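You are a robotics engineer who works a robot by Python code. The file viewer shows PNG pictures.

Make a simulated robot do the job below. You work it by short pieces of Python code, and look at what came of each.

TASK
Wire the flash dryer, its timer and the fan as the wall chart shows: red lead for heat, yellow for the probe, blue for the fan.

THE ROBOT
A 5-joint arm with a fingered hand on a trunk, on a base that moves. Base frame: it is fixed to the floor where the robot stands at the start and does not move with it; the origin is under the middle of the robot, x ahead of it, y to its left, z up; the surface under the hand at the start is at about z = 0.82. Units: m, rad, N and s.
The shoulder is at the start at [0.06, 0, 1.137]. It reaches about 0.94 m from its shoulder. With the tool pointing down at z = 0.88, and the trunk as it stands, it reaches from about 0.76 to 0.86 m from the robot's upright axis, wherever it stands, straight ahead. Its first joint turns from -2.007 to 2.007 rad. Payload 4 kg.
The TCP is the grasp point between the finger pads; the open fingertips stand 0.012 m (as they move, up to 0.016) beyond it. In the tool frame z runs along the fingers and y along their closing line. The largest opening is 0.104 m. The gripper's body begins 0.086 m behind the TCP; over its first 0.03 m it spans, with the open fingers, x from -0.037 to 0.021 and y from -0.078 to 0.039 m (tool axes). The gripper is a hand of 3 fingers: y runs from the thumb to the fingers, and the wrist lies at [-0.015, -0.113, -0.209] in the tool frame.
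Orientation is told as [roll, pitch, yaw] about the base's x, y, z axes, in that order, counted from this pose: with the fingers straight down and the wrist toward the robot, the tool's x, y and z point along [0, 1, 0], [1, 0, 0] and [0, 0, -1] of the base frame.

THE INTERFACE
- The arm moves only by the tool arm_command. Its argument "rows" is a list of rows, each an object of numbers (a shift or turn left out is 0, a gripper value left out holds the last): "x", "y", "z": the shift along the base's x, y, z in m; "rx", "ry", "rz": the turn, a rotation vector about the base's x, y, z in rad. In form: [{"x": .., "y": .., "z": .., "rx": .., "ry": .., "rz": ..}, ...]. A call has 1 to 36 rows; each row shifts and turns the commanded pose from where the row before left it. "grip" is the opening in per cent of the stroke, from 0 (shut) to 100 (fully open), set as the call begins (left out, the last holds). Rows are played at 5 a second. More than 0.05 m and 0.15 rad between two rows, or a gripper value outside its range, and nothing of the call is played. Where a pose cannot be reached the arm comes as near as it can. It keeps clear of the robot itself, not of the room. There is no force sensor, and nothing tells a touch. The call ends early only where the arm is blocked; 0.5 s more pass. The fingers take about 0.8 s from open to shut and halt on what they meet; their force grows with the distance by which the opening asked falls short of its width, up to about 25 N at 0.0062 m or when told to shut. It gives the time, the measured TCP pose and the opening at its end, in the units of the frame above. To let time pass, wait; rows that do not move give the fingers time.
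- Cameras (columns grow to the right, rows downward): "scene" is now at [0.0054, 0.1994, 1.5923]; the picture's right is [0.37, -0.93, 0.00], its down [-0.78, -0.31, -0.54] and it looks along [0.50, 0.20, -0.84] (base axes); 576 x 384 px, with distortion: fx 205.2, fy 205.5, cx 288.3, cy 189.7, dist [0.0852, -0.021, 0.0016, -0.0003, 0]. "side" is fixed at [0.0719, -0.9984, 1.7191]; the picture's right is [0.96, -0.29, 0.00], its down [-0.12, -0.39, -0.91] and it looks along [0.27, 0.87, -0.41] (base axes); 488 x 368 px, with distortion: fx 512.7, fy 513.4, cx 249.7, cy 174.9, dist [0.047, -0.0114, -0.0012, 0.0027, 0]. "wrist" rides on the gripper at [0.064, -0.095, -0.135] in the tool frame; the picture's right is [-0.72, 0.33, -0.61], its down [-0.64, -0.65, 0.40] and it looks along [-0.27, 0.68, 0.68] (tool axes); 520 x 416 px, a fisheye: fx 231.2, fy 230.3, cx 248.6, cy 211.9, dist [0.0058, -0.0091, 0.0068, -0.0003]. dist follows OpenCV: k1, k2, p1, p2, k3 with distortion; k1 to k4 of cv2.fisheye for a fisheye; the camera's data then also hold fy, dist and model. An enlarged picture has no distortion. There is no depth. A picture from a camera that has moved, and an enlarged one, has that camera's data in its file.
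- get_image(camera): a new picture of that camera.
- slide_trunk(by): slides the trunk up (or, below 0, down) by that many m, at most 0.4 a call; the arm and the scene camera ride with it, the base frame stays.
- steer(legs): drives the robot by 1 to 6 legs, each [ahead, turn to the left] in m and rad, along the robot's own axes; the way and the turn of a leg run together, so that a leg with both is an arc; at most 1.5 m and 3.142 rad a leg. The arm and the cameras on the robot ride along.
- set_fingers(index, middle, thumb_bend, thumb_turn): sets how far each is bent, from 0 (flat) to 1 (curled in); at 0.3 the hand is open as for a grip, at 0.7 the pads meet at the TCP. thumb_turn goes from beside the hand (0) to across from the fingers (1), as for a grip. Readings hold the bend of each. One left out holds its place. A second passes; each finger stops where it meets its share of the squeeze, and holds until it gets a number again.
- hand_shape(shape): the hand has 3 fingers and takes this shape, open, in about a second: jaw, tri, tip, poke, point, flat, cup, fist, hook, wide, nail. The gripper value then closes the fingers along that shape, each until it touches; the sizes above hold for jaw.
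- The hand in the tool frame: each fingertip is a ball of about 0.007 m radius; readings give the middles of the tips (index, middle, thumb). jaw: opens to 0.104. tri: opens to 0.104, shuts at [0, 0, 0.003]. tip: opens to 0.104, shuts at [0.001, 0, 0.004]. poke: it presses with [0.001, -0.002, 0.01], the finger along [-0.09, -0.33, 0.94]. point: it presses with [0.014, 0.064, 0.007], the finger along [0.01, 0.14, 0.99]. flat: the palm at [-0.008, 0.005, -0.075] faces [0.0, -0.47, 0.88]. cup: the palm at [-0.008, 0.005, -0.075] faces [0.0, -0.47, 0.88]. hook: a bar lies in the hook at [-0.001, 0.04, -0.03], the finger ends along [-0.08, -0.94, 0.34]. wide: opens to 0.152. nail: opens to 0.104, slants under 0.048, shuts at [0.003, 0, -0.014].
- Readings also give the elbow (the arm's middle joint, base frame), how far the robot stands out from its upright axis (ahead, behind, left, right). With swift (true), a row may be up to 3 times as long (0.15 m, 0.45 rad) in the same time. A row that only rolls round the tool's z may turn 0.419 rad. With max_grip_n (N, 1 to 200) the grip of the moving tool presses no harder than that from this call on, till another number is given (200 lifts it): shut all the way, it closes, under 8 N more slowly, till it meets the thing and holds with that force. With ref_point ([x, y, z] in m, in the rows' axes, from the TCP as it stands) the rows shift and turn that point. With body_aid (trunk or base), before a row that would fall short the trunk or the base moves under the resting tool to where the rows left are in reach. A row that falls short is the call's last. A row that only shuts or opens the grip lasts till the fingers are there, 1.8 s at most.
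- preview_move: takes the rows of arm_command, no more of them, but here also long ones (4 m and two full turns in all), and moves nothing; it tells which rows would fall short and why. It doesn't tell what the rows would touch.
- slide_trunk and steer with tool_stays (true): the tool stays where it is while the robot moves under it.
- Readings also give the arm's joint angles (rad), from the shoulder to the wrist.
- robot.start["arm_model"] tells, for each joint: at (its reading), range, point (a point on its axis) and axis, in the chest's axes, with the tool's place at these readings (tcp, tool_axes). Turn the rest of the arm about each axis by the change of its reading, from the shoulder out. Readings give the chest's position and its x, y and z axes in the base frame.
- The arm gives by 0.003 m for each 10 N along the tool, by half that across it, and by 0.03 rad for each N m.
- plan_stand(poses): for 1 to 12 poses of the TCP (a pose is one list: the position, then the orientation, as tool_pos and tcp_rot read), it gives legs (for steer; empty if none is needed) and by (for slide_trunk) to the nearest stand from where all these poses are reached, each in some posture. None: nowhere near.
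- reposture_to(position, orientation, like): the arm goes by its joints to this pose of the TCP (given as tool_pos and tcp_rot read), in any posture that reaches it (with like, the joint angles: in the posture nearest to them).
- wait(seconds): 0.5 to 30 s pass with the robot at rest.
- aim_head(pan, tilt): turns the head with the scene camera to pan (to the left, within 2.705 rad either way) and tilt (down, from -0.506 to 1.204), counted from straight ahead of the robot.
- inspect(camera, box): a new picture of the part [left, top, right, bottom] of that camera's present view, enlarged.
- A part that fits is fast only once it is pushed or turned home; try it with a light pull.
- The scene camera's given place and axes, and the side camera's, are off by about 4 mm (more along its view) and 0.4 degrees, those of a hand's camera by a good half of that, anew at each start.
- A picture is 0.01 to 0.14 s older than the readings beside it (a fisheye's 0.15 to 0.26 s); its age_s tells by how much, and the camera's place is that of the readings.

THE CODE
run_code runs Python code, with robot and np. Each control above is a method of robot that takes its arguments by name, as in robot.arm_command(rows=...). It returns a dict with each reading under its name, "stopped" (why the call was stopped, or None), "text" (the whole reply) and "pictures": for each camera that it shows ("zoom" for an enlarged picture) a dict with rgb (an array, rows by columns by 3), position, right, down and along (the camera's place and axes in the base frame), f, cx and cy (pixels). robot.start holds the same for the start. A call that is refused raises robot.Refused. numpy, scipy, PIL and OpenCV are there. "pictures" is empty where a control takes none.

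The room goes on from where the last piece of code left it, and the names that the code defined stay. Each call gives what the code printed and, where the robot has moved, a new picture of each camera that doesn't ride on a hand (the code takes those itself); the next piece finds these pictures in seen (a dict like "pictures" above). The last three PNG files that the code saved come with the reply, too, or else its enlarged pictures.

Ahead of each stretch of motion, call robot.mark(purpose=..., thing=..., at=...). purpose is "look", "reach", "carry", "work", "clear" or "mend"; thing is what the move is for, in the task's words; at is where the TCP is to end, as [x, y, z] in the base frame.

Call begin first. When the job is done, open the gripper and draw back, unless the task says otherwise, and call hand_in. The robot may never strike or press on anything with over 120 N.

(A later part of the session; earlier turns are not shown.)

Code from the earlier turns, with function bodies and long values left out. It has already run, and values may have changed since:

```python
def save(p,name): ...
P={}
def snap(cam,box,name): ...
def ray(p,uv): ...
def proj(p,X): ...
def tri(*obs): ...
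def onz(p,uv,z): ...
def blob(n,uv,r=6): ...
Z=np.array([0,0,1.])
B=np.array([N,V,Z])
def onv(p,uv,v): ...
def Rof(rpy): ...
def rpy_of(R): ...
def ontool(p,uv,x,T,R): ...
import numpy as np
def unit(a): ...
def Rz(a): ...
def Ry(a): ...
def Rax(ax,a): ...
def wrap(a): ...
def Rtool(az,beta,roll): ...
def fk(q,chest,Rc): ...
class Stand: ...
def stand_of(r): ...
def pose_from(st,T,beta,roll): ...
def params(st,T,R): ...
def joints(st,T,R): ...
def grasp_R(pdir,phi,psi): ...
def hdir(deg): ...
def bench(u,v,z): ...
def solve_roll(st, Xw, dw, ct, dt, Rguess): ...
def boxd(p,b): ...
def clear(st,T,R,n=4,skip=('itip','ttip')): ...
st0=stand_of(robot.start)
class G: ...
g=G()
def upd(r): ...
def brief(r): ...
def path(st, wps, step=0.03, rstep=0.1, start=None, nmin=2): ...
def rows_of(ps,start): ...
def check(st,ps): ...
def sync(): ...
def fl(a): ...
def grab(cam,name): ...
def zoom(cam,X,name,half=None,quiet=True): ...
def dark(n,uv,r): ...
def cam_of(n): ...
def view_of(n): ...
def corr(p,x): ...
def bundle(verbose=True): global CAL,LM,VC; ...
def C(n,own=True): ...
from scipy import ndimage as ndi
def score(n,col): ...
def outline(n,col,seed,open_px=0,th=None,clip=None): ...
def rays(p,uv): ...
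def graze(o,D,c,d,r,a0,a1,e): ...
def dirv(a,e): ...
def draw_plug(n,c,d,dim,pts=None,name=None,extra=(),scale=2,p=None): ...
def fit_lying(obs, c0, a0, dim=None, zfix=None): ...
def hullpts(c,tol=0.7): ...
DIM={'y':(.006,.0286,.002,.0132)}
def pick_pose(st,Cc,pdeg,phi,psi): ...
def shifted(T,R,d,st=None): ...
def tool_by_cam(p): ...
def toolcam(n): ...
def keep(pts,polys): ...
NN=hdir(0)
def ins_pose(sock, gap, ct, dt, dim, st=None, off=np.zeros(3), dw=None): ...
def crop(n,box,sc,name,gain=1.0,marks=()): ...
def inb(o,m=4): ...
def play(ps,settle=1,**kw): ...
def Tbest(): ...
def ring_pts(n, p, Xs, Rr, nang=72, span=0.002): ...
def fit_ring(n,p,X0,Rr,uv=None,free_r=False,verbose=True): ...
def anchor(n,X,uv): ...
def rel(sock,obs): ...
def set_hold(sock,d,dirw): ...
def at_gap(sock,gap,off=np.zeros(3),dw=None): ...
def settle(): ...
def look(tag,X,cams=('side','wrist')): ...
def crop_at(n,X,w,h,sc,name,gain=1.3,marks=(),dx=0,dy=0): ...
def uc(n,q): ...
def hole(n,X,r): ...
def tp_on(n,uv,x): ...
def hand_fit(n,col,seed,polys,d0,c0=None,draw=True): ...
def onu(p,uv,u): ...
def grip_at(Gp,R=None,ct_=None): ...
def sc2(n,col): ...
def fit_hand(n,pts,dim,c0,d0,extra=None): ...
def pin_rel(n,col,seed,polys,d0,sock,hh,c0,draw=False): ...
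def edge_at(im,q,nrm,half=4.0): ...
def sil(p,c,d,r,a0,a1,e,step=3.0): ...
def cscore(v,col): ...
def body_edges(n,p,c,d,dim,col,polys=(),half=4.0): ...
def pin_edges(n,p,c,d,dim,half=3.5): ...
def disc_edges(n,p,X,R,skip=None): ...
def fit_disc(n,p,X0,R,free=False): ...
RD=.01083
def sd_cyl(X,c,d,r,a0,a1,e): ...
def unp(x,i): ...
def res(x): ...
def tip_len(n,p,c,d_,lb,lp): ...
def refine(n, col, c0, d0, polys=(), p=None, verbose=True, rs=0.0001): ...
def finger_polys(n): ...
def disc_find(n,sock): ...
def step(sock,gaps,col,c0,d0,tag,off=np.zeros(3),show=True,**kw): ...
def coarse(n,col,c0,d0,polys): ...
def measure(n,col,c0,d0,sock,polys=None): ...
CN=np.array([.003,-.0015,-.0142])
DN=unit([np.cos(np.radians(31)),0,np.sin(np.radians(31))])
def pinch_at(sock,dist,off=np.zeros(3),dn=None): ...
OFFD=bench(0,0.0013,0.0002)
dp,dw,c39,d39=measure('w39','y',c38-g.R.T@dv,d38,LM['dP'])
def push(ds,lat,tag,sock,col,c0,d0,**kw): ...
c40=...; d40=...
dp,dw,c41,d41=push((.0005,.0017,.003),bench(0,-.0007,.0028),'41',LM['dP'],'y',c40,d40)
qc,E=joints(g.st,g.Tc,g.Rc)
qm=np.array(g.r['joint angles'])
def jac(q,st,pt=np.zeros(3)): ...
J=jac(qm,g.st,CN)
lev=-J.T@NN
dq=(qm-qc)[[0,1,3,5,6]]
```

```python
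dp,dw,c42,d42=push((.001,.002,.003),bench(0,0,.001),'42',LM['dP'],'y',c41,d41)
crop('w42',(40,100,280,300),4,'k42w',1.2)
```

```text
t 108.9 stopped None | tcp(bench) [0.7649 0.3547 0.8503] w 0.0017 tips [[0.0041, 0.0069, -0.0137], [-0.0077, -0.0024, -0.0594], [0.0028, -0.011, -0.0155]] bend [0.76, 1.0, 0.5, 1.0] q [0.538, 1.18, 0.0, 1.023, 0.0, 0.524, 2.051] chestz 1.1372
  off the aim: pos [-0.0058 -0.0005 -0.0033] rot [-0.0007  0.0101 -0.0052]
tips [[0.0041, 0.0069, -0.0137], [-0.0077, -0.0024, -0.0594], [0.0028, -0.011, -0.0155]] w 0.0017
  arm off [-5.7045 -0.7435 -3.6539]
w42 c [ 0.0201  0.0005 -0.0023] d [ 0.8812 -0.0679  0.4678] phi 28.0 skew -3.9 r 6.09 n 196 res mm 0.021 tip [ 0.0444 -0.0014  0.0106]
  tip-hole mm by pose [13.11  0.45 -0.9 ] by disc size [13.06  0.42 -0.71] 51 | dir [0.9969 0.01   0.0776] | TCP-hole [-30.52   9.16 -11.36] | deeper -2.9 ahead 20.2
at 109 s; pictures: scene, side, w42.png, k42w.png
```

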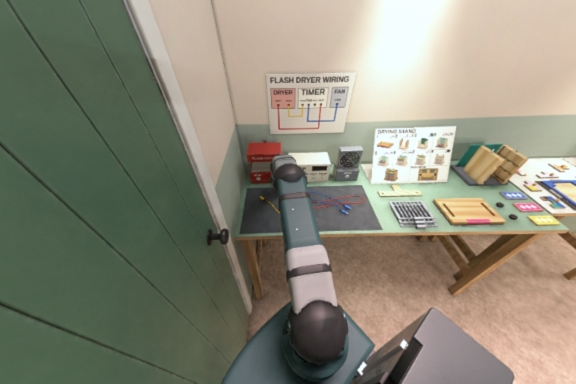

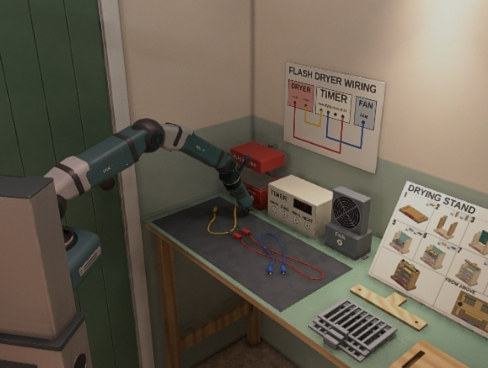

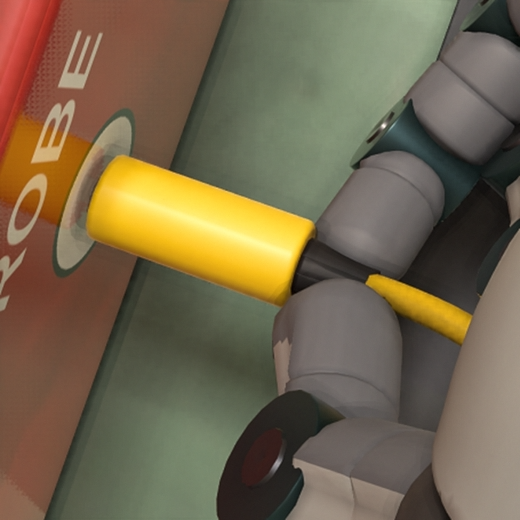

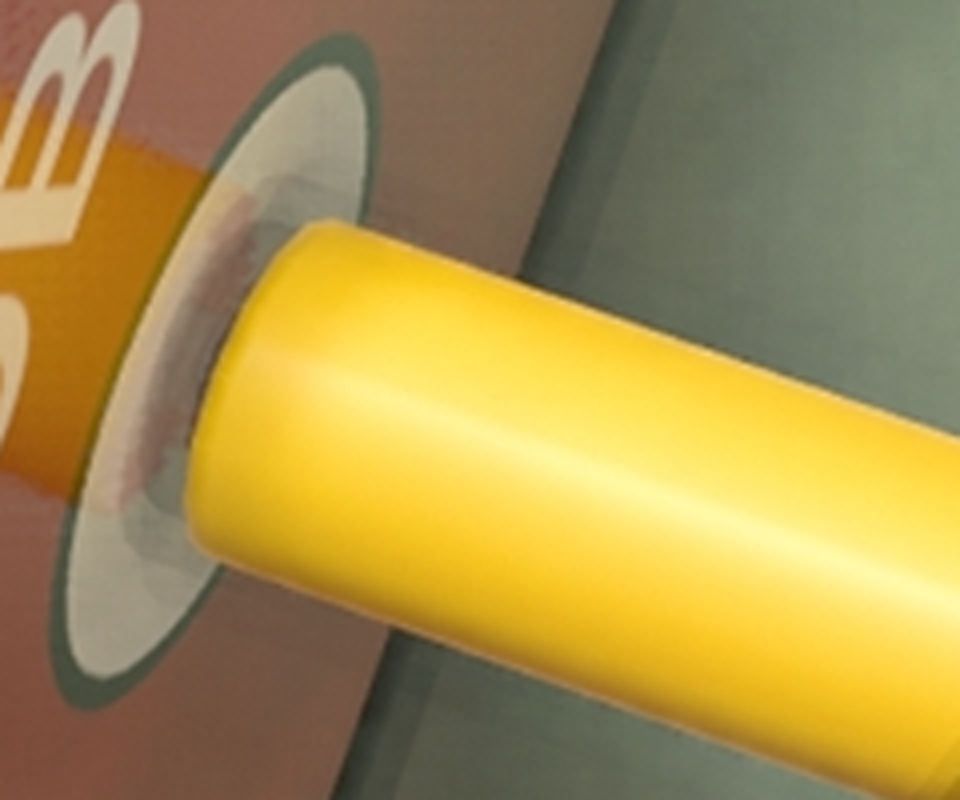

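```python
dp,dw,c43,d43=push((.001,.002),bench(0,0,.0005),'43',LM['dP'],'y',c42,d42)
```

```text
t 110.2 stopped None | tcp(bench) [0.7668 0.3531 0.8498] w 0.0017 tips [[0.0041, 0.0069, -0.0137], [-0.0077, -0.0024, -0.0594], [0.0028, -0.011, -0.0155]] bend [0.76, 1.0, 0.5, 1.0] q [0.539, 1.185, 0.0, 1.011, 0.0, 0.532, 2.049] chestz 1.1356
  off the aim: pos [-0.0059 -0.0021 -0.0042] rot [-0.0014  0.0122 -0.0041]
tips [[0.0041, 0.0069, -0.0137], [-0.0077, -0.0024, -0.0594], [0.0028, -0.011, -0.0155]] w 0.0017
  arm off [-6.6121 -1.9834 -4.5971]
w43 c [ 0.0202 -0.0002 -0.0033] d [ 0.8655 -0.0512  0.4983] phi 29.9 skew -2.9 r 6.05 n 174 res mm 0.018 tip [ 0.0441 -0.0016  0.0105]
  tip-hole mm by pose [14.1   0.29  0.11] by disc size [14.27  0.4  -0.53] 48 | dir [0.9989 0.022  0.0394] | TCP-hole [-29.18   8.78 -10.42] | deeper -1.3 ahead 20.0
at 111 s; pictures: scene, side, w43.png
```

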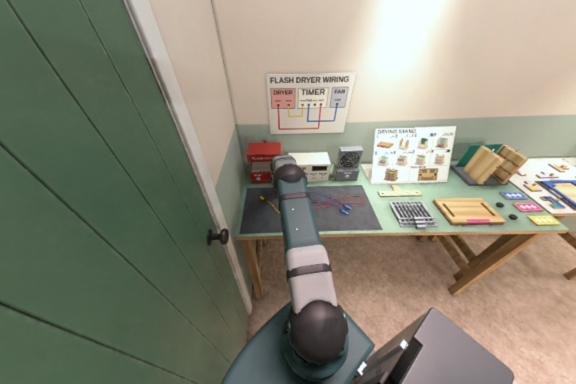

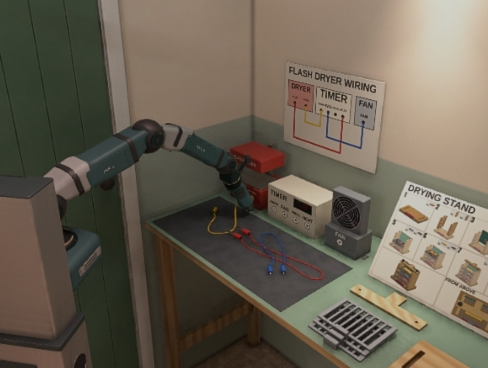

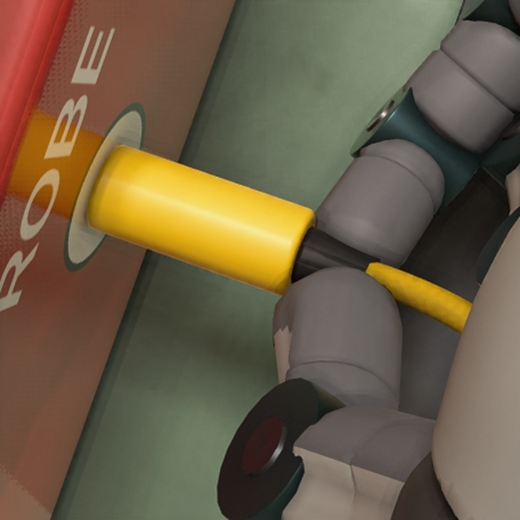

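```python
robot.mark(purpose='work',thing='light pull on the yellow plug in the dryer',at=fl(g.T-.002*NN))
T_,R_=g.Tc.copy(),g.Rc.copy()
play([shifted(T_,R_,bench(*x)) for x in ((-.003,-.0007,-.002),(-.006,-.0012,-.0038),(-.008,-.0012,-.0038))],settle=0,grip=0,max_grip_n=7);settle()
zoom('wrist',LM['dP']-.02*NN,'w44',half=46);print('tips',g.r['fingertips']);Tb,Rb=Tbest();print('  arm off',B@(Tb-g.Tc)*1000)
dp,dw,c44,d44=measure('w44','y',c43,d43,LM['dP'])
```

```text
t 111.7 stopped None | tcp(bench) [0.764  0.352  0.8484] w 0.0 tips [[0.0051, 0.0057, -0.0129], [-0.0077, -0.0024, -0.0594], [0.0024, -0.0112, -0.0148]] bend [0.75, 1.0, 0.5, 1.0] q [0.539, 1.175, 0.0, 1.037, 0.0, 0.51, 2.049] chestz 1.1371
  off the aim: pos [-0.0007 -0.0021 -0.0018] rot [-0.0003  0.0058 -0.0061]
tips [[0.005, 0.0061, -0.012], [-0.0077, -0.0024, -0.0594], [0.0024, -0.0112, -0.0148]]
  arm off [-0.6108 -0.9671 -1.3741]
w44 c [ 0.0366 -0.0244 -0.0372] d [ 0.857  -0.0494  0.5129] phi 30.9 skew -2.8 r 6.08 n 114 res mm 0.031 tip [ 0.0603 -0.0257 -0.023 ]
  tip-hole mm by pose [ 9.48 -9.28 42.73] by disc size [ 9.71 -9.14 41.94] 52 | dir [0.9991 0.0316 0.0303] | TCP-hole [-30.64   7.92 -11.33] | deeper 35.5 ahead 17.1
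at 112 s; pictures: scene, side, w44.png
```

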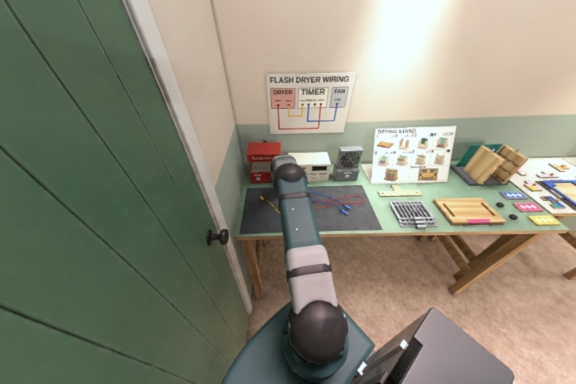

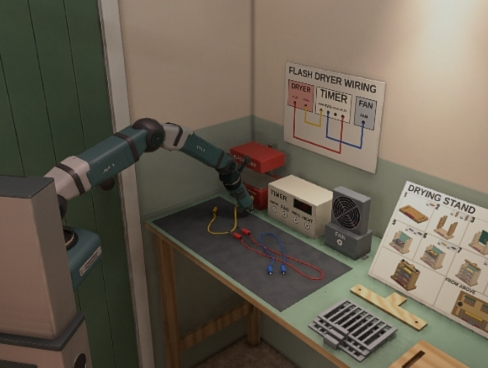

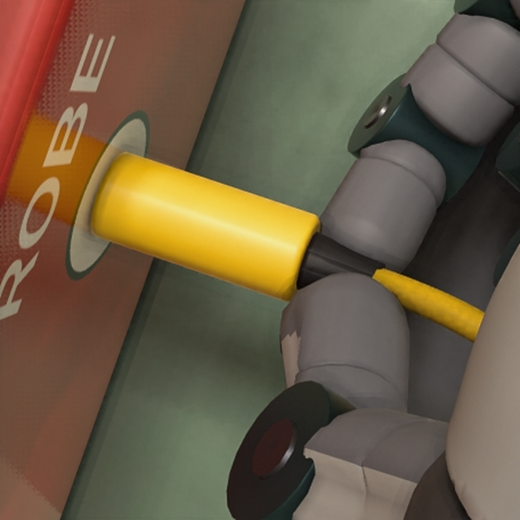

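```python
def seated(n,col,sock,depth=None):
    # plug in its socket: start from the disc, fit its outline
    dim=DIM[col];Tq,Rq=tool_by_cam(P[n]);p=C(n,False);o_,dd=ray(p,disc_find(n,sock));X0=o_+dd*((sock-o_)@dd);Xs,_,_=fit_disc(n,p,X0,RD)
    c0=Rq.T@(Xs-(dim[1]/2+(0 if depth is None else dim[3]-depth))*NN-Tq)
    c,d_,pts=refine(n,col,c0,Rq.T@NN,finger_polys(n),verbose=False);fr=Tq+Rq@(c+d_*dim[1]/2)
    print(n,'front face - panel mm',(B@(fr-Xs)*1000).round(2),'dir',B@Rq@d_,'pts',len(pts),'TCP-hole',(B@(Tq-Xs)*1000).round(2));return c,d_
seated('w43','y',LM['dP']);seated('w44','y',LM['dP'])
T_,R_=g.Tc.copy(),g.Rc.copy()
play([shifted(T_,R_,bench(*x)) for x in ((-.0013,0,0),(-.0028,0,0))],settle=0);settle()
zoom('wrist',LM['dP']-.02*NN,'w45',half=46);print('tips',g.r['fingertips']);Tb,Rb=Tbest();print('  arm off',B@(Tb-g.Tc)*1000)
seated('w45','y',LM['dP'])
```

```text
w43 front face - panel mm [ 0.47  0.22 -1.86] dir [ 0.9992  0.0317 -0.0201] pts 170 TCP-hole [-29.01   8.89 -11.06]
w44 front face - panel mm [ 0.25  0.03 -1.36] dir [ 0.9992  0.0403 -0.0119] pts 163 TCP-hole [-30.41   8.06 -12.13]
t 112.8 stopped None | tcp(bench) [0.7639 0.3531 0.8481] w 0.0 tips [[0.005, 0.0061, -0.012], [-0.0077, -0.0024, -0.0594], [0.0024, -0.0112, -0.0148]] bend [0.75, 1.0, 0.5, 1.0] q [0.539, 1.168, 0.0, 1.045, 0.0, 0.504, 2.047] chestz 1.137
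  off the aim: pos [ 0.0019 -0.0009 -0.0021] rot [ 0.0011  0.0051 -0.0052]
tips [[0.005, 0.0061, -0.012], [-0.0077, -0.0024, -0.0594], [0.0024, -0.0112, -0.0148]]
  arm off [ 2.2285 -0.2721 -0.2778]
w45 front face - panel mm [-0.01 -0.01 -0.65] dir [ 0.9989  0.0355 -0.0311] pts 167 TCP-hole [-30.88   8.14 -11.35]
at 113 s; pictures: scene, side, w45.png
```

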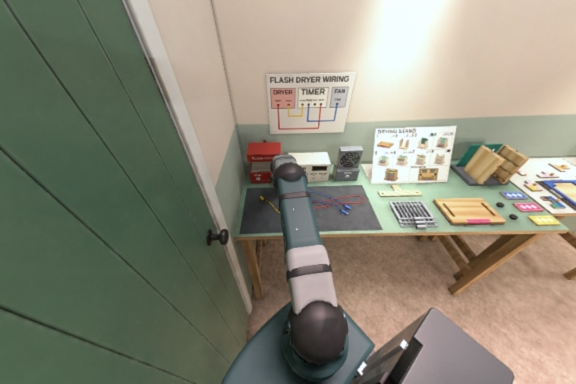

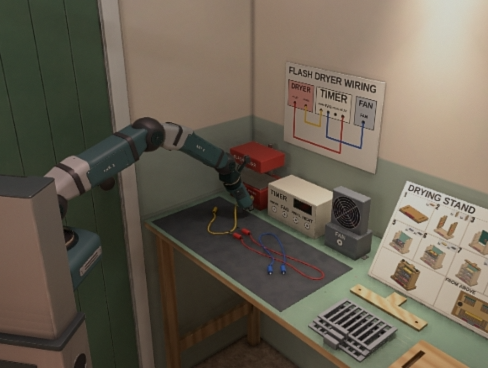

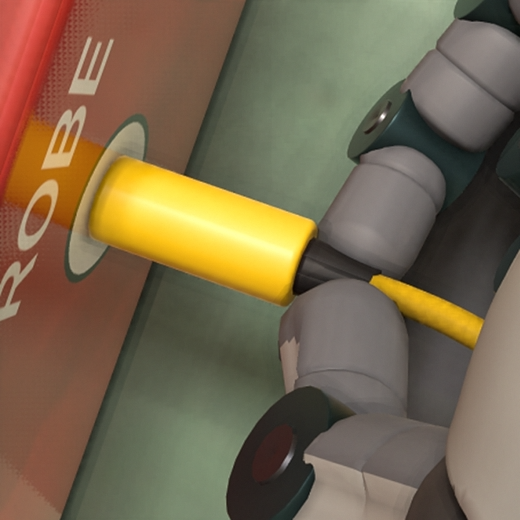

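```python
def locate(col,c0,a0,tag,zf,cams=('side','scene'),op=5):
    ob=[]
    for cm in cams:
        n={'side':'s','scene':'c','wrist':'w'}[cm]+tag;zoom(cm,c0,n);s=ndi.gaussian_filter(score(n,col),2.5);u,v=proj(C(n),c0).astype(int)
        w=s[v-14:v+15,u-14:u+15];j,i=np.unravel_index(np.argmax(w),w.shape)
        ob.append((n,hullpts(outline(n,col,(u-14+i,v-14+j),op))))
    return fit_lying(ob,c0,a0,zfix=zf)
X,e=tri((C('s41'),(24,260)),(C('c41'),(213,307)));print(B@X,e)
xf=locate('y',X,50,'46',.8285)
for phi in (30,32):print(pick_pose(g.st,xf[:3],xf[3],phi,1)[2])
```

```text
[0.6698 0.4101 0.8283] [0.0003, 0.0003]
fit [0.6689 0.4088 0.8298] [37.6516 -0.7659  0.0059  0.0275] med res mm 0.12375622129062931
68.63921163168165
67.06308532907445
at 113 s; pictures: s46.png, c46.png
```

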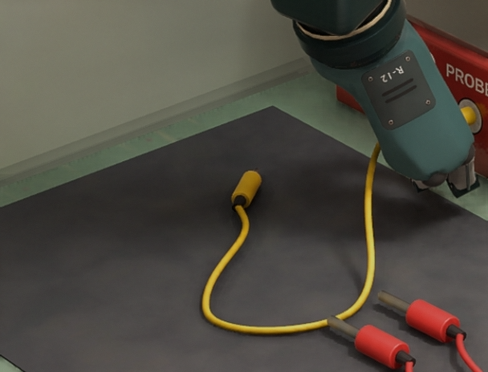

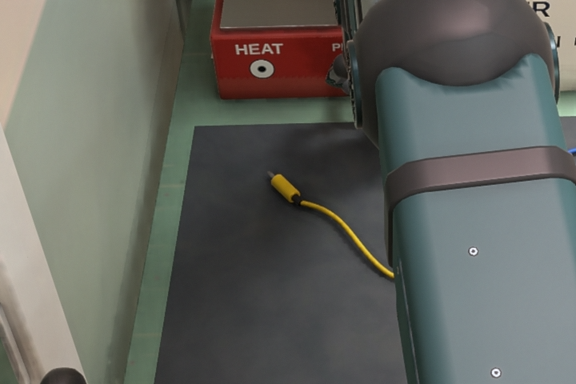

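```python
CT=np.array([.0025,-.0005,-.0143])
Cg=xf[:3]-0.003*hdir(50);Cg[2]=0.8295
Tg,Rg,a=pick_pose(g.st,Cg,xf[3],32,0);print(a)
robot.mark(purpose='clear',thing='yellow plug in the dryer',at=fl(g.Tc-.03*g.Rc[:,2]))
w1=shifted(g.Tc,g.Rc,-.028*g.Rc[:,2]-.004*NN)
ps=path(g.st,[w1,shifted(Tg,Rg,bench(.01,-.012,.05)),shifted(Tg,Rg,.012*Z)],step=.022,rstep=.11);check(g.st,ps)
play([(g.Tc,g.Rc)]*2,settle=0,grip=23)
robot.mark(purpose='reach',thing='yellow lead, second plug',at=fl(Tg))
play(ps,settle=0);settle()
zoom('wrist',Cg,'w47',half=50);zoom('side',LM['dP'],'s47')
Tq,Rq=tool_by_cam(P['w47']);c0,d0=coarse('w47','y',Rq.T@(xf[:3]-Tq),Rq.T@hdir(xf[3]),finger_polys('w47'))
c47,d47,_=refine('w47','y',c0,d0,finger_polys('w47'));X=Tq+Rq@c47;print(B@X,np.degrees(np.arctan2(*(B@Rq@d47)[1::-1])))
o_=C('w47',False)['position'];Xz=o_+(X-o_)*(.8283-o_[2])/(X[2]-o_[2]);print('at mat height',B@Xz,'cam vs cmd',B@(Tq-g.Tc))
```

```text
66.4810639388437
26 rows; least clearance (0.0097, 'iPIP', 'table') joint margins [1.398  1.2376 0.9204 1.5229 0.9563]
t 114.5 stopped None | tcp(bench) [0.7625 0.3533 0.8504] w 0.0244 tips [[0.0018, 0.0191, -0.0139], [-0.0078, -0.0025, -0.0482], [0.0016, -0.0204, -0.015]] bend [0.71, 0.93, 0.5, 1.0] q [0.539, 1.164, 0.0, 1.051, 0.0, 0.503, 2.047] chestz 1.137
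  off the aim: pos [ 0.0006 -0.0008  0.0002] rot [ 0.0011  0.0037 -0.0046]
t 120.0 stopped None | tcp(bench) [0.6703 0.4103 0.8278] w 0.0237 tips [[0.0019, 0.0193, -0.0129], [-0.0078, -0.0025, -0.0482], [0.0016, -0.0204, -0.015]] bend [0.71, 0.93, 0.5, 1.0] q [0.456, 1.002, 0.0, 1.63, 0.0, -0.318, 0.805] chestz 1.137
  off the aim: pos [ 0.0007 -0.001  -0.0002] rot [-0.0003 -0.002  -0.0045]
w47 c [-0.0012 -0.0005 -0.0025] d [0.7206 0.5254 0.4524] phi 32.1 skew 31.7 r 5.91 n 116 res mm 0.005 tip [0.0187 0.014  0.01  ]
[0.6693 0.4091 0.8289] 34.73480611986319
at mat height [0.6697 0.409  0.8283] cam vs cmd [ 0.0011 -0.0003 -0.0006]
at 121 s; pictures: scene, side, w47.png, s47.png
```

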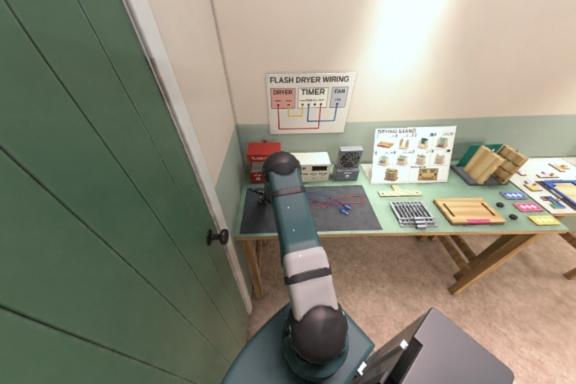

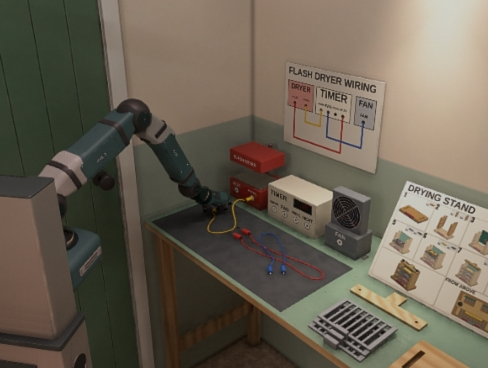

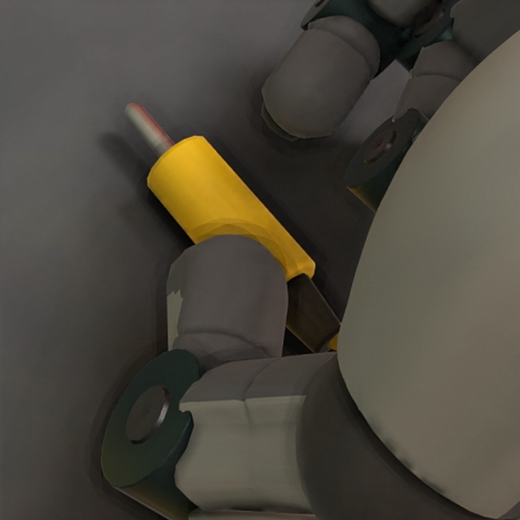

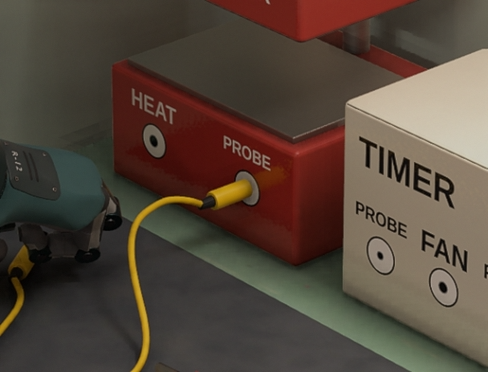

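```python
Tg2,Rg2=shifted(Tg,Rg,.0012*hdir(50))
play(path(g.st,[(Tg2,Rg2)],step=.005),settle=1)
Tb,Rb=Tbest();print(B@(Tb-g.Tc),[(Tb+Rb@np.array(t))[2] for t in g.r['fingertips']])
r=upd(robot.arm_command(rows=[{}],grip=0,max_grip_n=5));brief(r);settle();brief(g.r)
zoom('wrist',g.T+g.R@CT,'w48',half=50)
def inhand(n,col,c0,d0):
    pl=finger_polys(n);c,d_=coarse(n,col,c0,d0,pl);c,d_,_=refine(n,col,c,d_,pl)
    t=np.array(g.r['fingertips']);m=(t[0]+t[2])/2;up=np.cross(unit(t[0]-t[2]),d_);up*=-np.sign(up[2])
    print('  deeper',round((c-m)@up*1000,1),'ahead',round((c-m)@d_*1000,1),'tips to axis',[round(float(np.linalg.norm(np.cross(x-c,d_)))*1000,1) for x in (t[0],t[2])],'world dir',B@g.R@d_);return c,d_
c48,d48=inhand('w48','y',np.array([.004,-.001,-.012]),unit([.85,.1,.5]))
```

```text
t 121.7 stopped None | tcp(bench) [0.6711 0.4115 0.8168] w 0.0237 tips [[0.0016, 0.019, -0.0139], [-0.0078, -0.0025, -0.0482], [0.0016, -0.0204, -0.015]] bend [0.72, 0.93, 0.5, 1.0] q [0.454, 1.031, 0.0, 1.613, 0.0, -0.33, 0.806] chestz 1.1371
  off the aim: pos [ 0.0007 -0.0007  0.0008] rot [ 0.0024 -0.001  -0.0025]
[ 0.0002 -0.0008  0.0001] [np.float64(0.8287400331592226), np.float64(0.8528042903922132), np.float64(0.8296866126628248)]
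t 122.4 stopped None | tcp(bench) [0.6691 0.41   0.8164] w 0.0131 tips [[0.0033, 0.0126, -0.0132], [-0.0078, -0.0025, -0.0482], [0.003, -0.0153, -0.0149]] bend [0.74, 0.93, 0.5, 1.0] q [0.456, 1.031, 0.0, 1.614, 0.0, -0.33, 0.806] chestz 1.137
t 122.9 stopped None | tcp(bench) [0.6702 0.4115 0.8156] w 0.0101 tips [[0.0036, 0.0105, -0.0139], [-0.008, -0.0032, -0.0506], [0.0031, -0.0131, -0.017]] bend [0.75, 0.95, 0.5, 1.0] q [0.454, 1.031, 0.0, 1.614, 0.0, -0.33, 0.806] chestz 1.137
w48 c [ 0.0055 -0.0005 -0.0114] d [0.8178 0.2746 0.5058] phi 31.7 skew 15.9 r 5.99 n 127 res mm 0.01 tip [0.0281 0.0071 0.0026]
  deeper -2.2 ahead 4.0 tips to axis [11.4, 11.3] world dir [0.6366 0.7712 0.0062]
at 123 s; pictures: scene, side, w48.png
```

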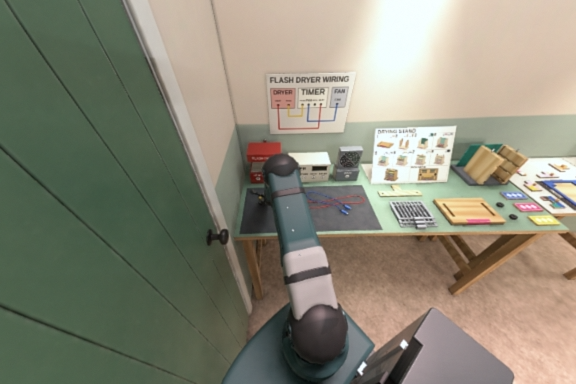

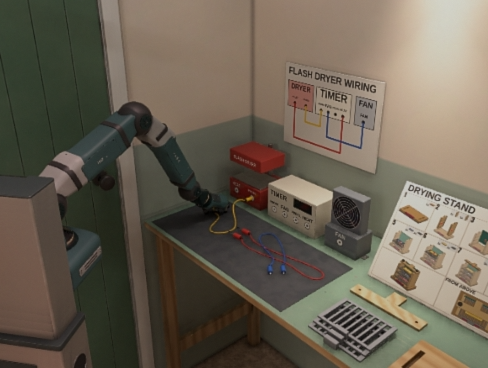

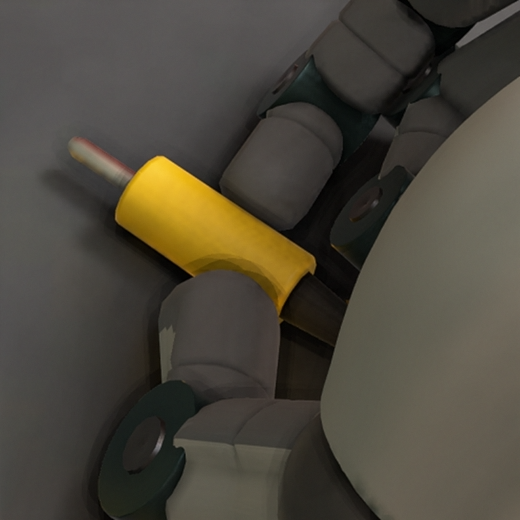

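```python
settle();brief(g.r);zoom('wrist',g.T+g.R@CT,'w49',half=50)
c49,d49=inhand('w49','y',c48,d48)
```

```text
t 123.4 stopped None | tcp(bench) [0.6701 0.4113 0.8164] w 0.0077 tips [[0.0026, 0.0103, -0.0137], [-0.0091, -0.0026, -0.0537], [0.0022, -0.0137, -0.0146]] bend [0.74, 0.97, 0.5, 1.0] q [0.456, 1.03, 0.0, 1.614, 0.0, -0.332, 0.806] chestz 1.1371
w49 c [ 0.0049  0.0023 -0.0077] d [0.8682 0.1375 0.4769] phi 28.8 skew 7.9 r 6.12 n 135 res mm 0.023 tip [0.0289 0.0061 0.0055]
  deeper -4.3 ahead 5.8 tips to axis [9.5, 15.8] world dir [0.5236 0.85   0.0581]
at 123 s; pictures: scene, side, w49.png
```

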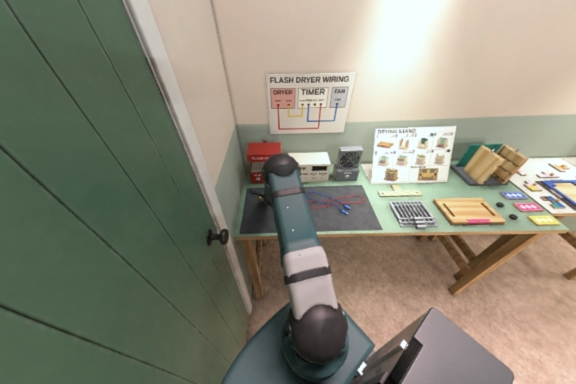

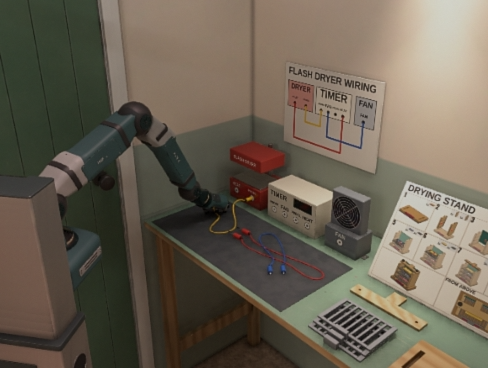

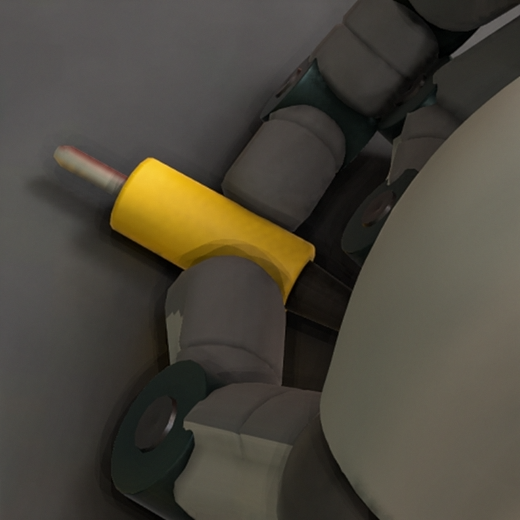

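```python
NECK={'y':.0041}
_be=body_edges
def body_edges(n,p,c,d,dim,col,polys=(),half=4.0):
    pl=list(polys)
    if unit(c-d*dim[1]/2-p['position'])@d>-.02:
        q,_=sil(p,c,d,NECK.get(col,.0045),-dim[1]/2-.01,-dim[1]/2+.0008,0.);pl.append([tuple(x) for x in q])
    return _be(n,p,c,d,dim,col,pl,half)
c49,d49=inhand('w49','y',c48,d48)
ct,dt=c49,d49
T,R=ins_pose(LM['tP'],-.007,ct,dt,DIM['y']);print(clear(g.st,T,R,5))
Tp,Rp=ins_pose(LM['tP'],.014,ct,dt,DIM['y'],off=OFFD)
Tm,Rm=ins_pose(LM['tP'],.05,ct,dt,DIM['y'],off=bench(0,.03,.02))
_,b0,r0,_=params(g.st,g.Tc,g.Rc);_,b1,r1,_=params(g.st,Tm,Rm);Tv=bench(.675,.345,.885)
ps=[shifted(g.Tc,g.Rc,h*Z) for h in (.003,.009,.017)]
ps+=path(g.st,[shifted(g.Tc,g.Rc,bench(0,-.004,.04)),(Tv,pose_from(g.st,Tv,(b0+b1)/2,(r0+r1)/2)),(Tm,Rm),(Tp,Rp)],step=.024,rstep=.11,start=ps[-1]);check(g.st,ps)
```

```text
w49 c [ 0.0059 -0.0002 -0.0111] d [0.8432 0.167  0.5109] phi 31.2 skew 9.6 r 5.98 n 124 res mm 0.012 tip [0.0292 0.0044 0.003 ]
  deeper -0.7 ahead 4.8 tips to axis [11.0, 12.5] world dir [0.5494 0.8354 0.016 ]
[(0.0107, 'iPIP', 'timer'), (0.015, 'iDIP', 'timer'), (0.0163, 'iPIP', 'table'), (0.0168, 'mPIP', 'table'), (0.0193, 'iDIP', 'table')]
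23 rows; least clearance (0.005, 'tIP', 'table') joint margins [1.2452 1.1658 0.8812 1.6827 1.244 ]
at 123 s; pictures: none, as the robot has not moved
```

```python
robot.mark(purpose='carry',thing='second yellow plug to the timer PROBE socket',at=fl(ins_pose(LM['tP'],-.0137,ct,dt,DIM['y'])[0]))
play(ps,settle=0);settle();brief(g.r)
look('50',LM['tP']-.022*NN,('side','scene','wrist'))
dp,dw,c50,d50=measure('w50','y',c49,d49,LM['tP'])
```

```text
t 128.6 stopped None | tcp(bench) [0.7554 0.2318 0.8507] w 0.0069 tips [[0.004, 0.0088, -0.0127], [-0.0091, -0.0026, -0.0537], [0.0034, -0.0133, -0.0152]] bend [0.74, 0.97, 0.5, 1.0] q [0.712, 1.096, 0.0, 1.227, 0.0, 0.288, 1.714] chestz 1.137
  off the aim: pos [ 0.0007 -0.0018 -0.0002] rot [ 0.0003  0.0035 -0.0043]
t 129.1 stopped None | tcp(bench) [0.7554 0.2318 0.8507] w 0.0069 tips [[0.004, 0.0088, -0.0127], [-0.0091, -0.0026, -0.0537], [0.0034, -0.0133, -0.0152]] bend [0.74, 0.97, 0.5, 1.0] q [0.712, 1.096, 0.0, 1.229, 0.0, 0.286, 1.714] chestz 1.137
w50 c [ 0.0063 -0.0008 -0.0104] d [0.8841 0.0796 0.4604] phi 27.5 skew 4.6 r 5.91 n 143 res mm 0.012 tip [0.0307 0.0014 0.0023]
  tip-hole mm by pose [-12.11   1.6    2.94] by disc size [-12.11   1.6    2.93] 97 | dir [0.9945 0.0297 0.1006] | TCP-hole [-39.44   7.3  -10.17] | deeper -1.8 ahead 4.0
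at 129 s; pictures: scene, side, s50.png, c50.png, w50.png
```

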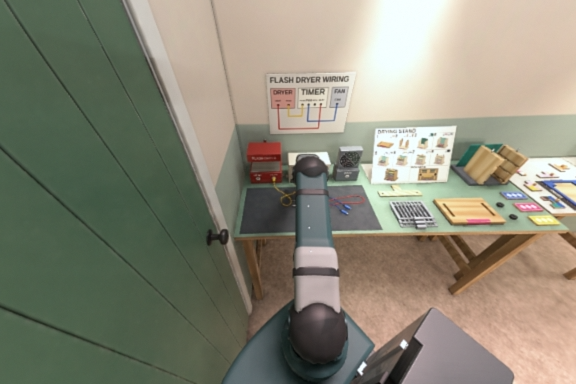

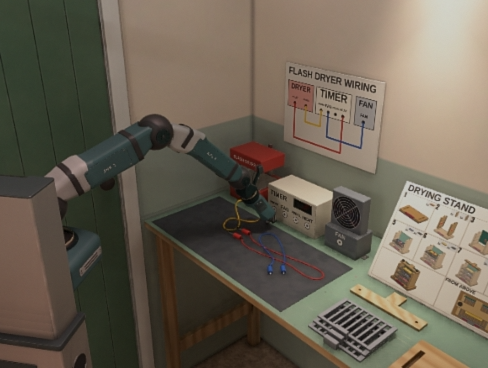

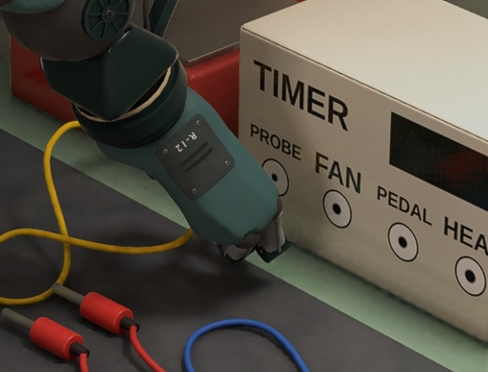

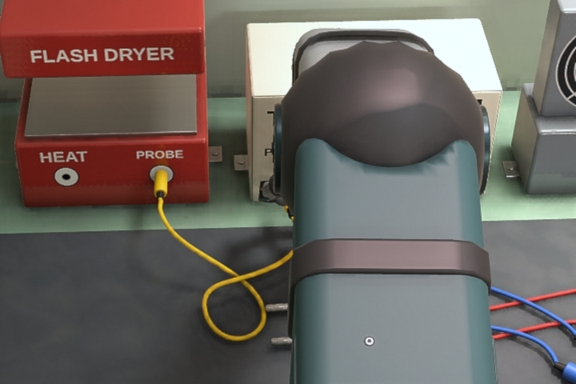

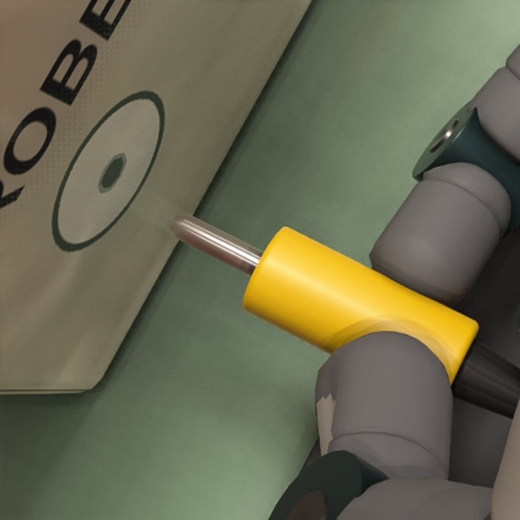

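```python
set_hold(LM['tP'],dp,dw)
print(clear(g.st,*at_gap(LM['tP'],-.007),4))
robot.mark(purpose='work',thing='press the yellow plug into the timer PROBE socket',at=fl(at_gap(LM['tP'],-.0137)[0]))
play(path(g.st,[at_gap(LM['tP'],.002)],step=.004,rstep=.035),settle=0);settle()
zoom('wrist',LM['tP']-.018*NN,'w51',half=44)
dp,dw,c51,d51=measure('w51','y',c50,d50,LM['tP'])
crop_at('w51',LM['tP'],240,200,4,'k51w',1.2,dx=50)
```

```text
[(0.0154, 'iPIP', 'timer'), (0.0157, 'iPIP', 'table'), (0.0188, 'iDIP', 'timer'), (0.0188, 'mPIP', 'table')]
t 130.6 stopped None | tcp(bench) [0.7645 0.2311 0.8496] w 0.0069 tips [[0.004, 0.0088, -0.0127], [-0.0091, -0.0026, -0.0537], [0.0034, -0.0133, -0.0152]] bend [0.75, 0.97, 0.5, 1.0] q [0.71, 1.159, 0.0, 1.058, 0.0, 0.497, 1.744] chestz 1.137
  off the aim: pos [ 0.0007 -0.002  -0.0014] rot [0.0001 0.0052 0.0016]
w51 c [ 0.0063 -0.0008 -0.0105] d [0.8854 0.0801 0.4578] phi 27.3 skew 4.6 r 5.89 n 143 res mm 0.012 tip [0.0308 0.0014 0.0021]
  tip-hole mm by pose [-2.43 -0.01  0.02] by disc size [-2.3   0.02 -0.43] 53 | dir [1.     0.002  0.0019] | TCP-hole [-30.74   6.66 -10.29] | deeper -1.7 ahead 4.0
k51w crop origin 56 74 scale 4
at 131 s; pictures: scene, side, w51.png, k51w.png
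```

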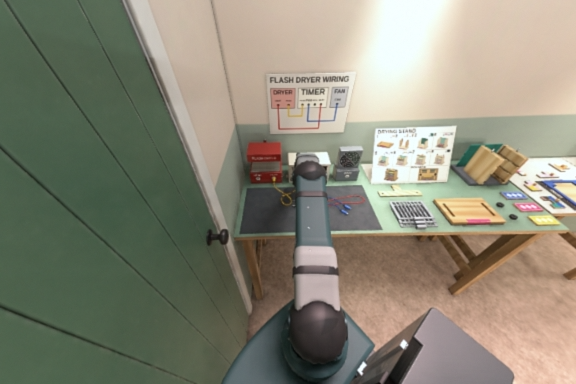

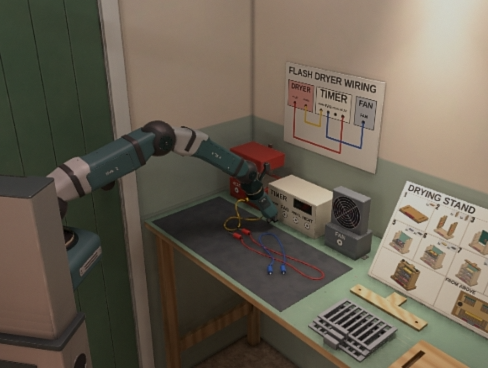

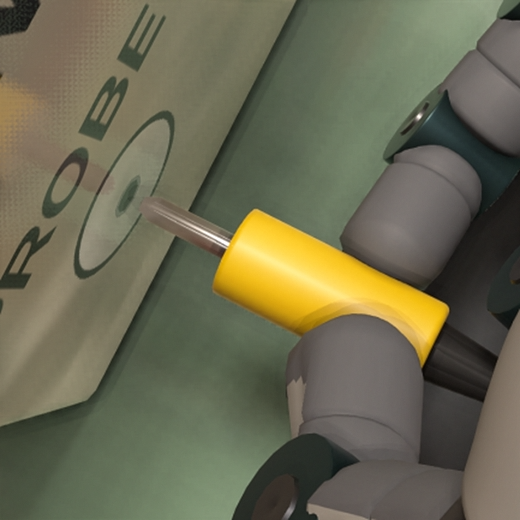

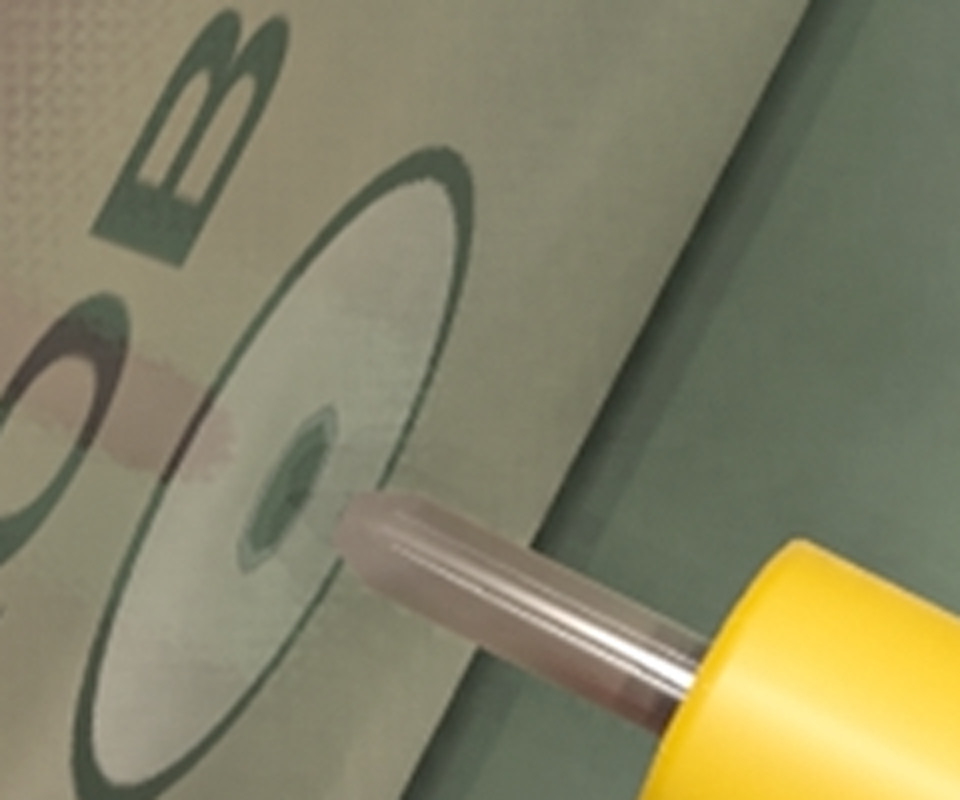

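```python
set_hold(LM['tP'],dp,dw)
dp,dw,c52,d52=step(LM['tP'],(.001,-.0003,-.0016,-.0028),'y',c51,d51,'52',show=False)
Tb,Rb=Tbest();print('  arm off',B@(Tb-g.Tc)*1000)
```

```text
t 132.2 stopped None | tcp(bench) [0.7696 0.2314 0.8505] w 0.0069 tips [[0.004, 0.0088, -0.0127], [-0.0091, -0.0026, -0.0537], [0.0034, -0.0133, -0.0152]] bend [0.75, 0.97, 0.5, 1.0] q [0.71, 1.175, 0.0, 1.025, 0.0, 0.515, 1.744] chestz 1.137
  off the aim: pos [ 0.0006 -0.0018 -0.0008] rot [-0.003   0.0023  0.002 ]
tips [[0.004, 0.0088, -0.0127], [-0.0091, -0.0026, -0.0537], [0.0034, -0.0133, -0.0152]] w 0.0069
w52 c [ 0.006  -0.0009 -0.0106] d [0.8859 0.0687 0.4587] phi 27.4 skew 3.9 r 5.92 n 142 res mm 0.016 tip [0.0305 0.001  0.0021]
  tip-hole mm by pose [2.17 0.05 0.16] by disc size [ 2.24  0.07 -0.12] 47 | dir [0.9999 0.0112 0.0107] | TCP-hole [-25.85   6.4  -10.36] | deeper -1.8 ahead 3.7
  arm off [-0.1969 -1.4319 -1.1652]
at 133 s; pictures: scene, side, w52.png
```

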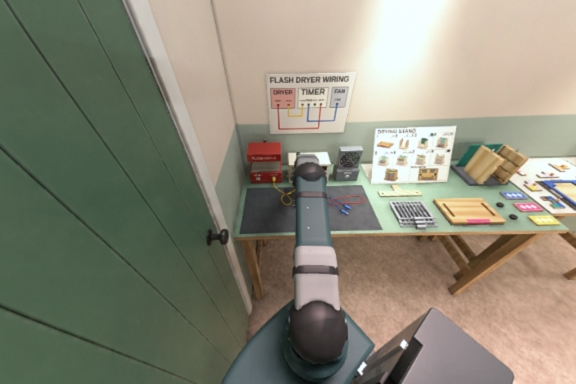

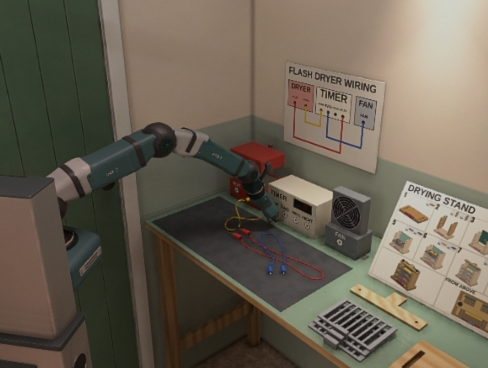

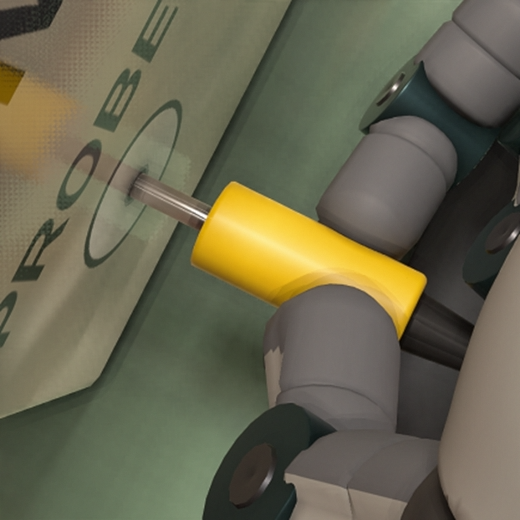

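```python
dp,dw,c53,d53=push((.0003,.0015,.003,.0045),bench(0,.0008,.0007),'53',LM['tP'],'y',c52,d52,grip=0,max_grip_n=12)
```

```text
t 133.9 stopped None | tcp(bench) [0.7726 0.232  0.8514] w 0.006 tips [[0.0032, 0.0089, -0.013], [-0.0085, -0.0022, -0.0573], [0.0034, -0.0133, -0.0152]] bend [0.75, 1.0, 0.5, 1.0] q [0.709, 1.189, 0.0, 0.993, 0.0, 0.534, 1.747] chestz 1.1367
  off the aim: pos [-0.0009 -0.0019 -0.0006] rot [-0.0017  0.0024  0.001 ]
tips [[0.0035, 0.0086, -0.0128], [-0.0085, -0.0022, -0.0573], [0.0031, -0.0124, -0.015]] w 0.0059
  arm off [-1.0977 -1.0879 -1.0409]
w53 c [ 0.0048 -0.0012 -0.011 ] d [0.8944 0.1146 0.4324] phi 25.8 skew 6.6 r 5.89 n 133 res mm 0.012 tip [0.0295 0.0019 0.001 ]
  tip-hole mm by pose [4.66 0.13 0.27] by disc size [4.62 0.12 0.44] 38 | dir [ 0.999  -0.0446  0.0004] | TCP-hole [-22.03   7.72  -9.88] | deeper -1.9 ahead 2.6
at 134 s; pictures: scene, side, w53.png
```

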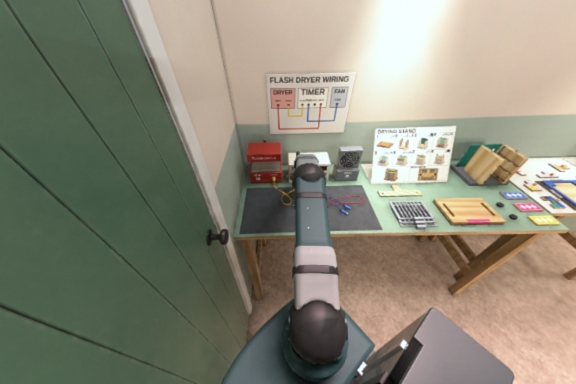

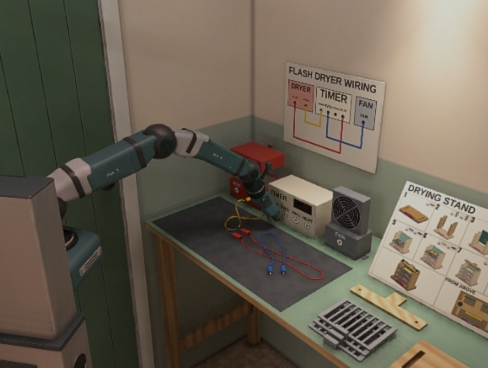

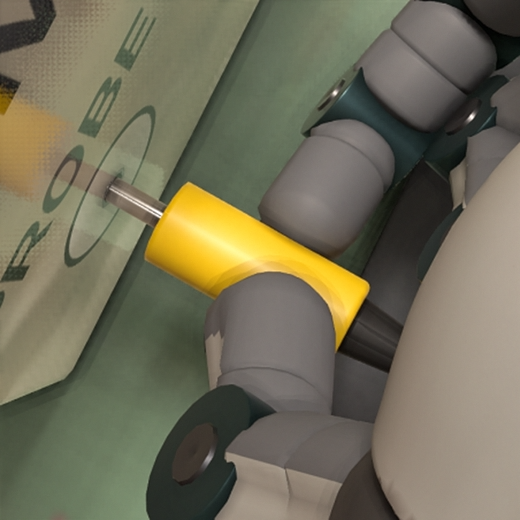

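```python
dp,dw,c54,d54=push((.001,.002,.003),bench(0,-.0006,.0003),'54',LM['tP'],'y',c53,d53)
```

```text
t 135.2 stopped None | tcp(bench) [0.7758 0.2324 0.851 ] w 0.0058 tips [[0.0035, 0.0086, -0.0128], [-0.0085, -0.0022, -0.0573], [0.0031, -0.0124, -0.015]] bend [0.75, 1.0, 0.5, 1.0] q [0.709, 1.197, 0.0, 0.972, 0.0, 0.546, 1.749] chestz 1.1367
  off the aim: pos [-0.0007 -0.0009 -0.0013] rot [-0.0001  0.0057  0.0005]
tips [[0.0035, 0.0086, -0.0128], [-0.0085, -0.0022, -0.0573], [0.0031, -0.0124, -0.015]] w 0.0058
  arm off [-0.8473 -0.7909 -1.1001]
w54 c [ 0.0047 -0.0006 -0.0102] d [0.8831 0.1105 0.4561] phi 27.3 skew 6.3 r 5.92 n 131 res mm 0.009 tip [0.0291 0.0024 0.0024]
  tip-hole mm by pose [ 7.45  0.18 -1.12] by disc size [ 7.35  0.15 -0.64] 37 | dir [ 0.9995 -0.0257 -0.0166] | TCP-hole [-19.6    7.29  -9.9 ] | deeper -2.5 ahead 3.1
at 136 s; pictures: scene, side, w54.png
```

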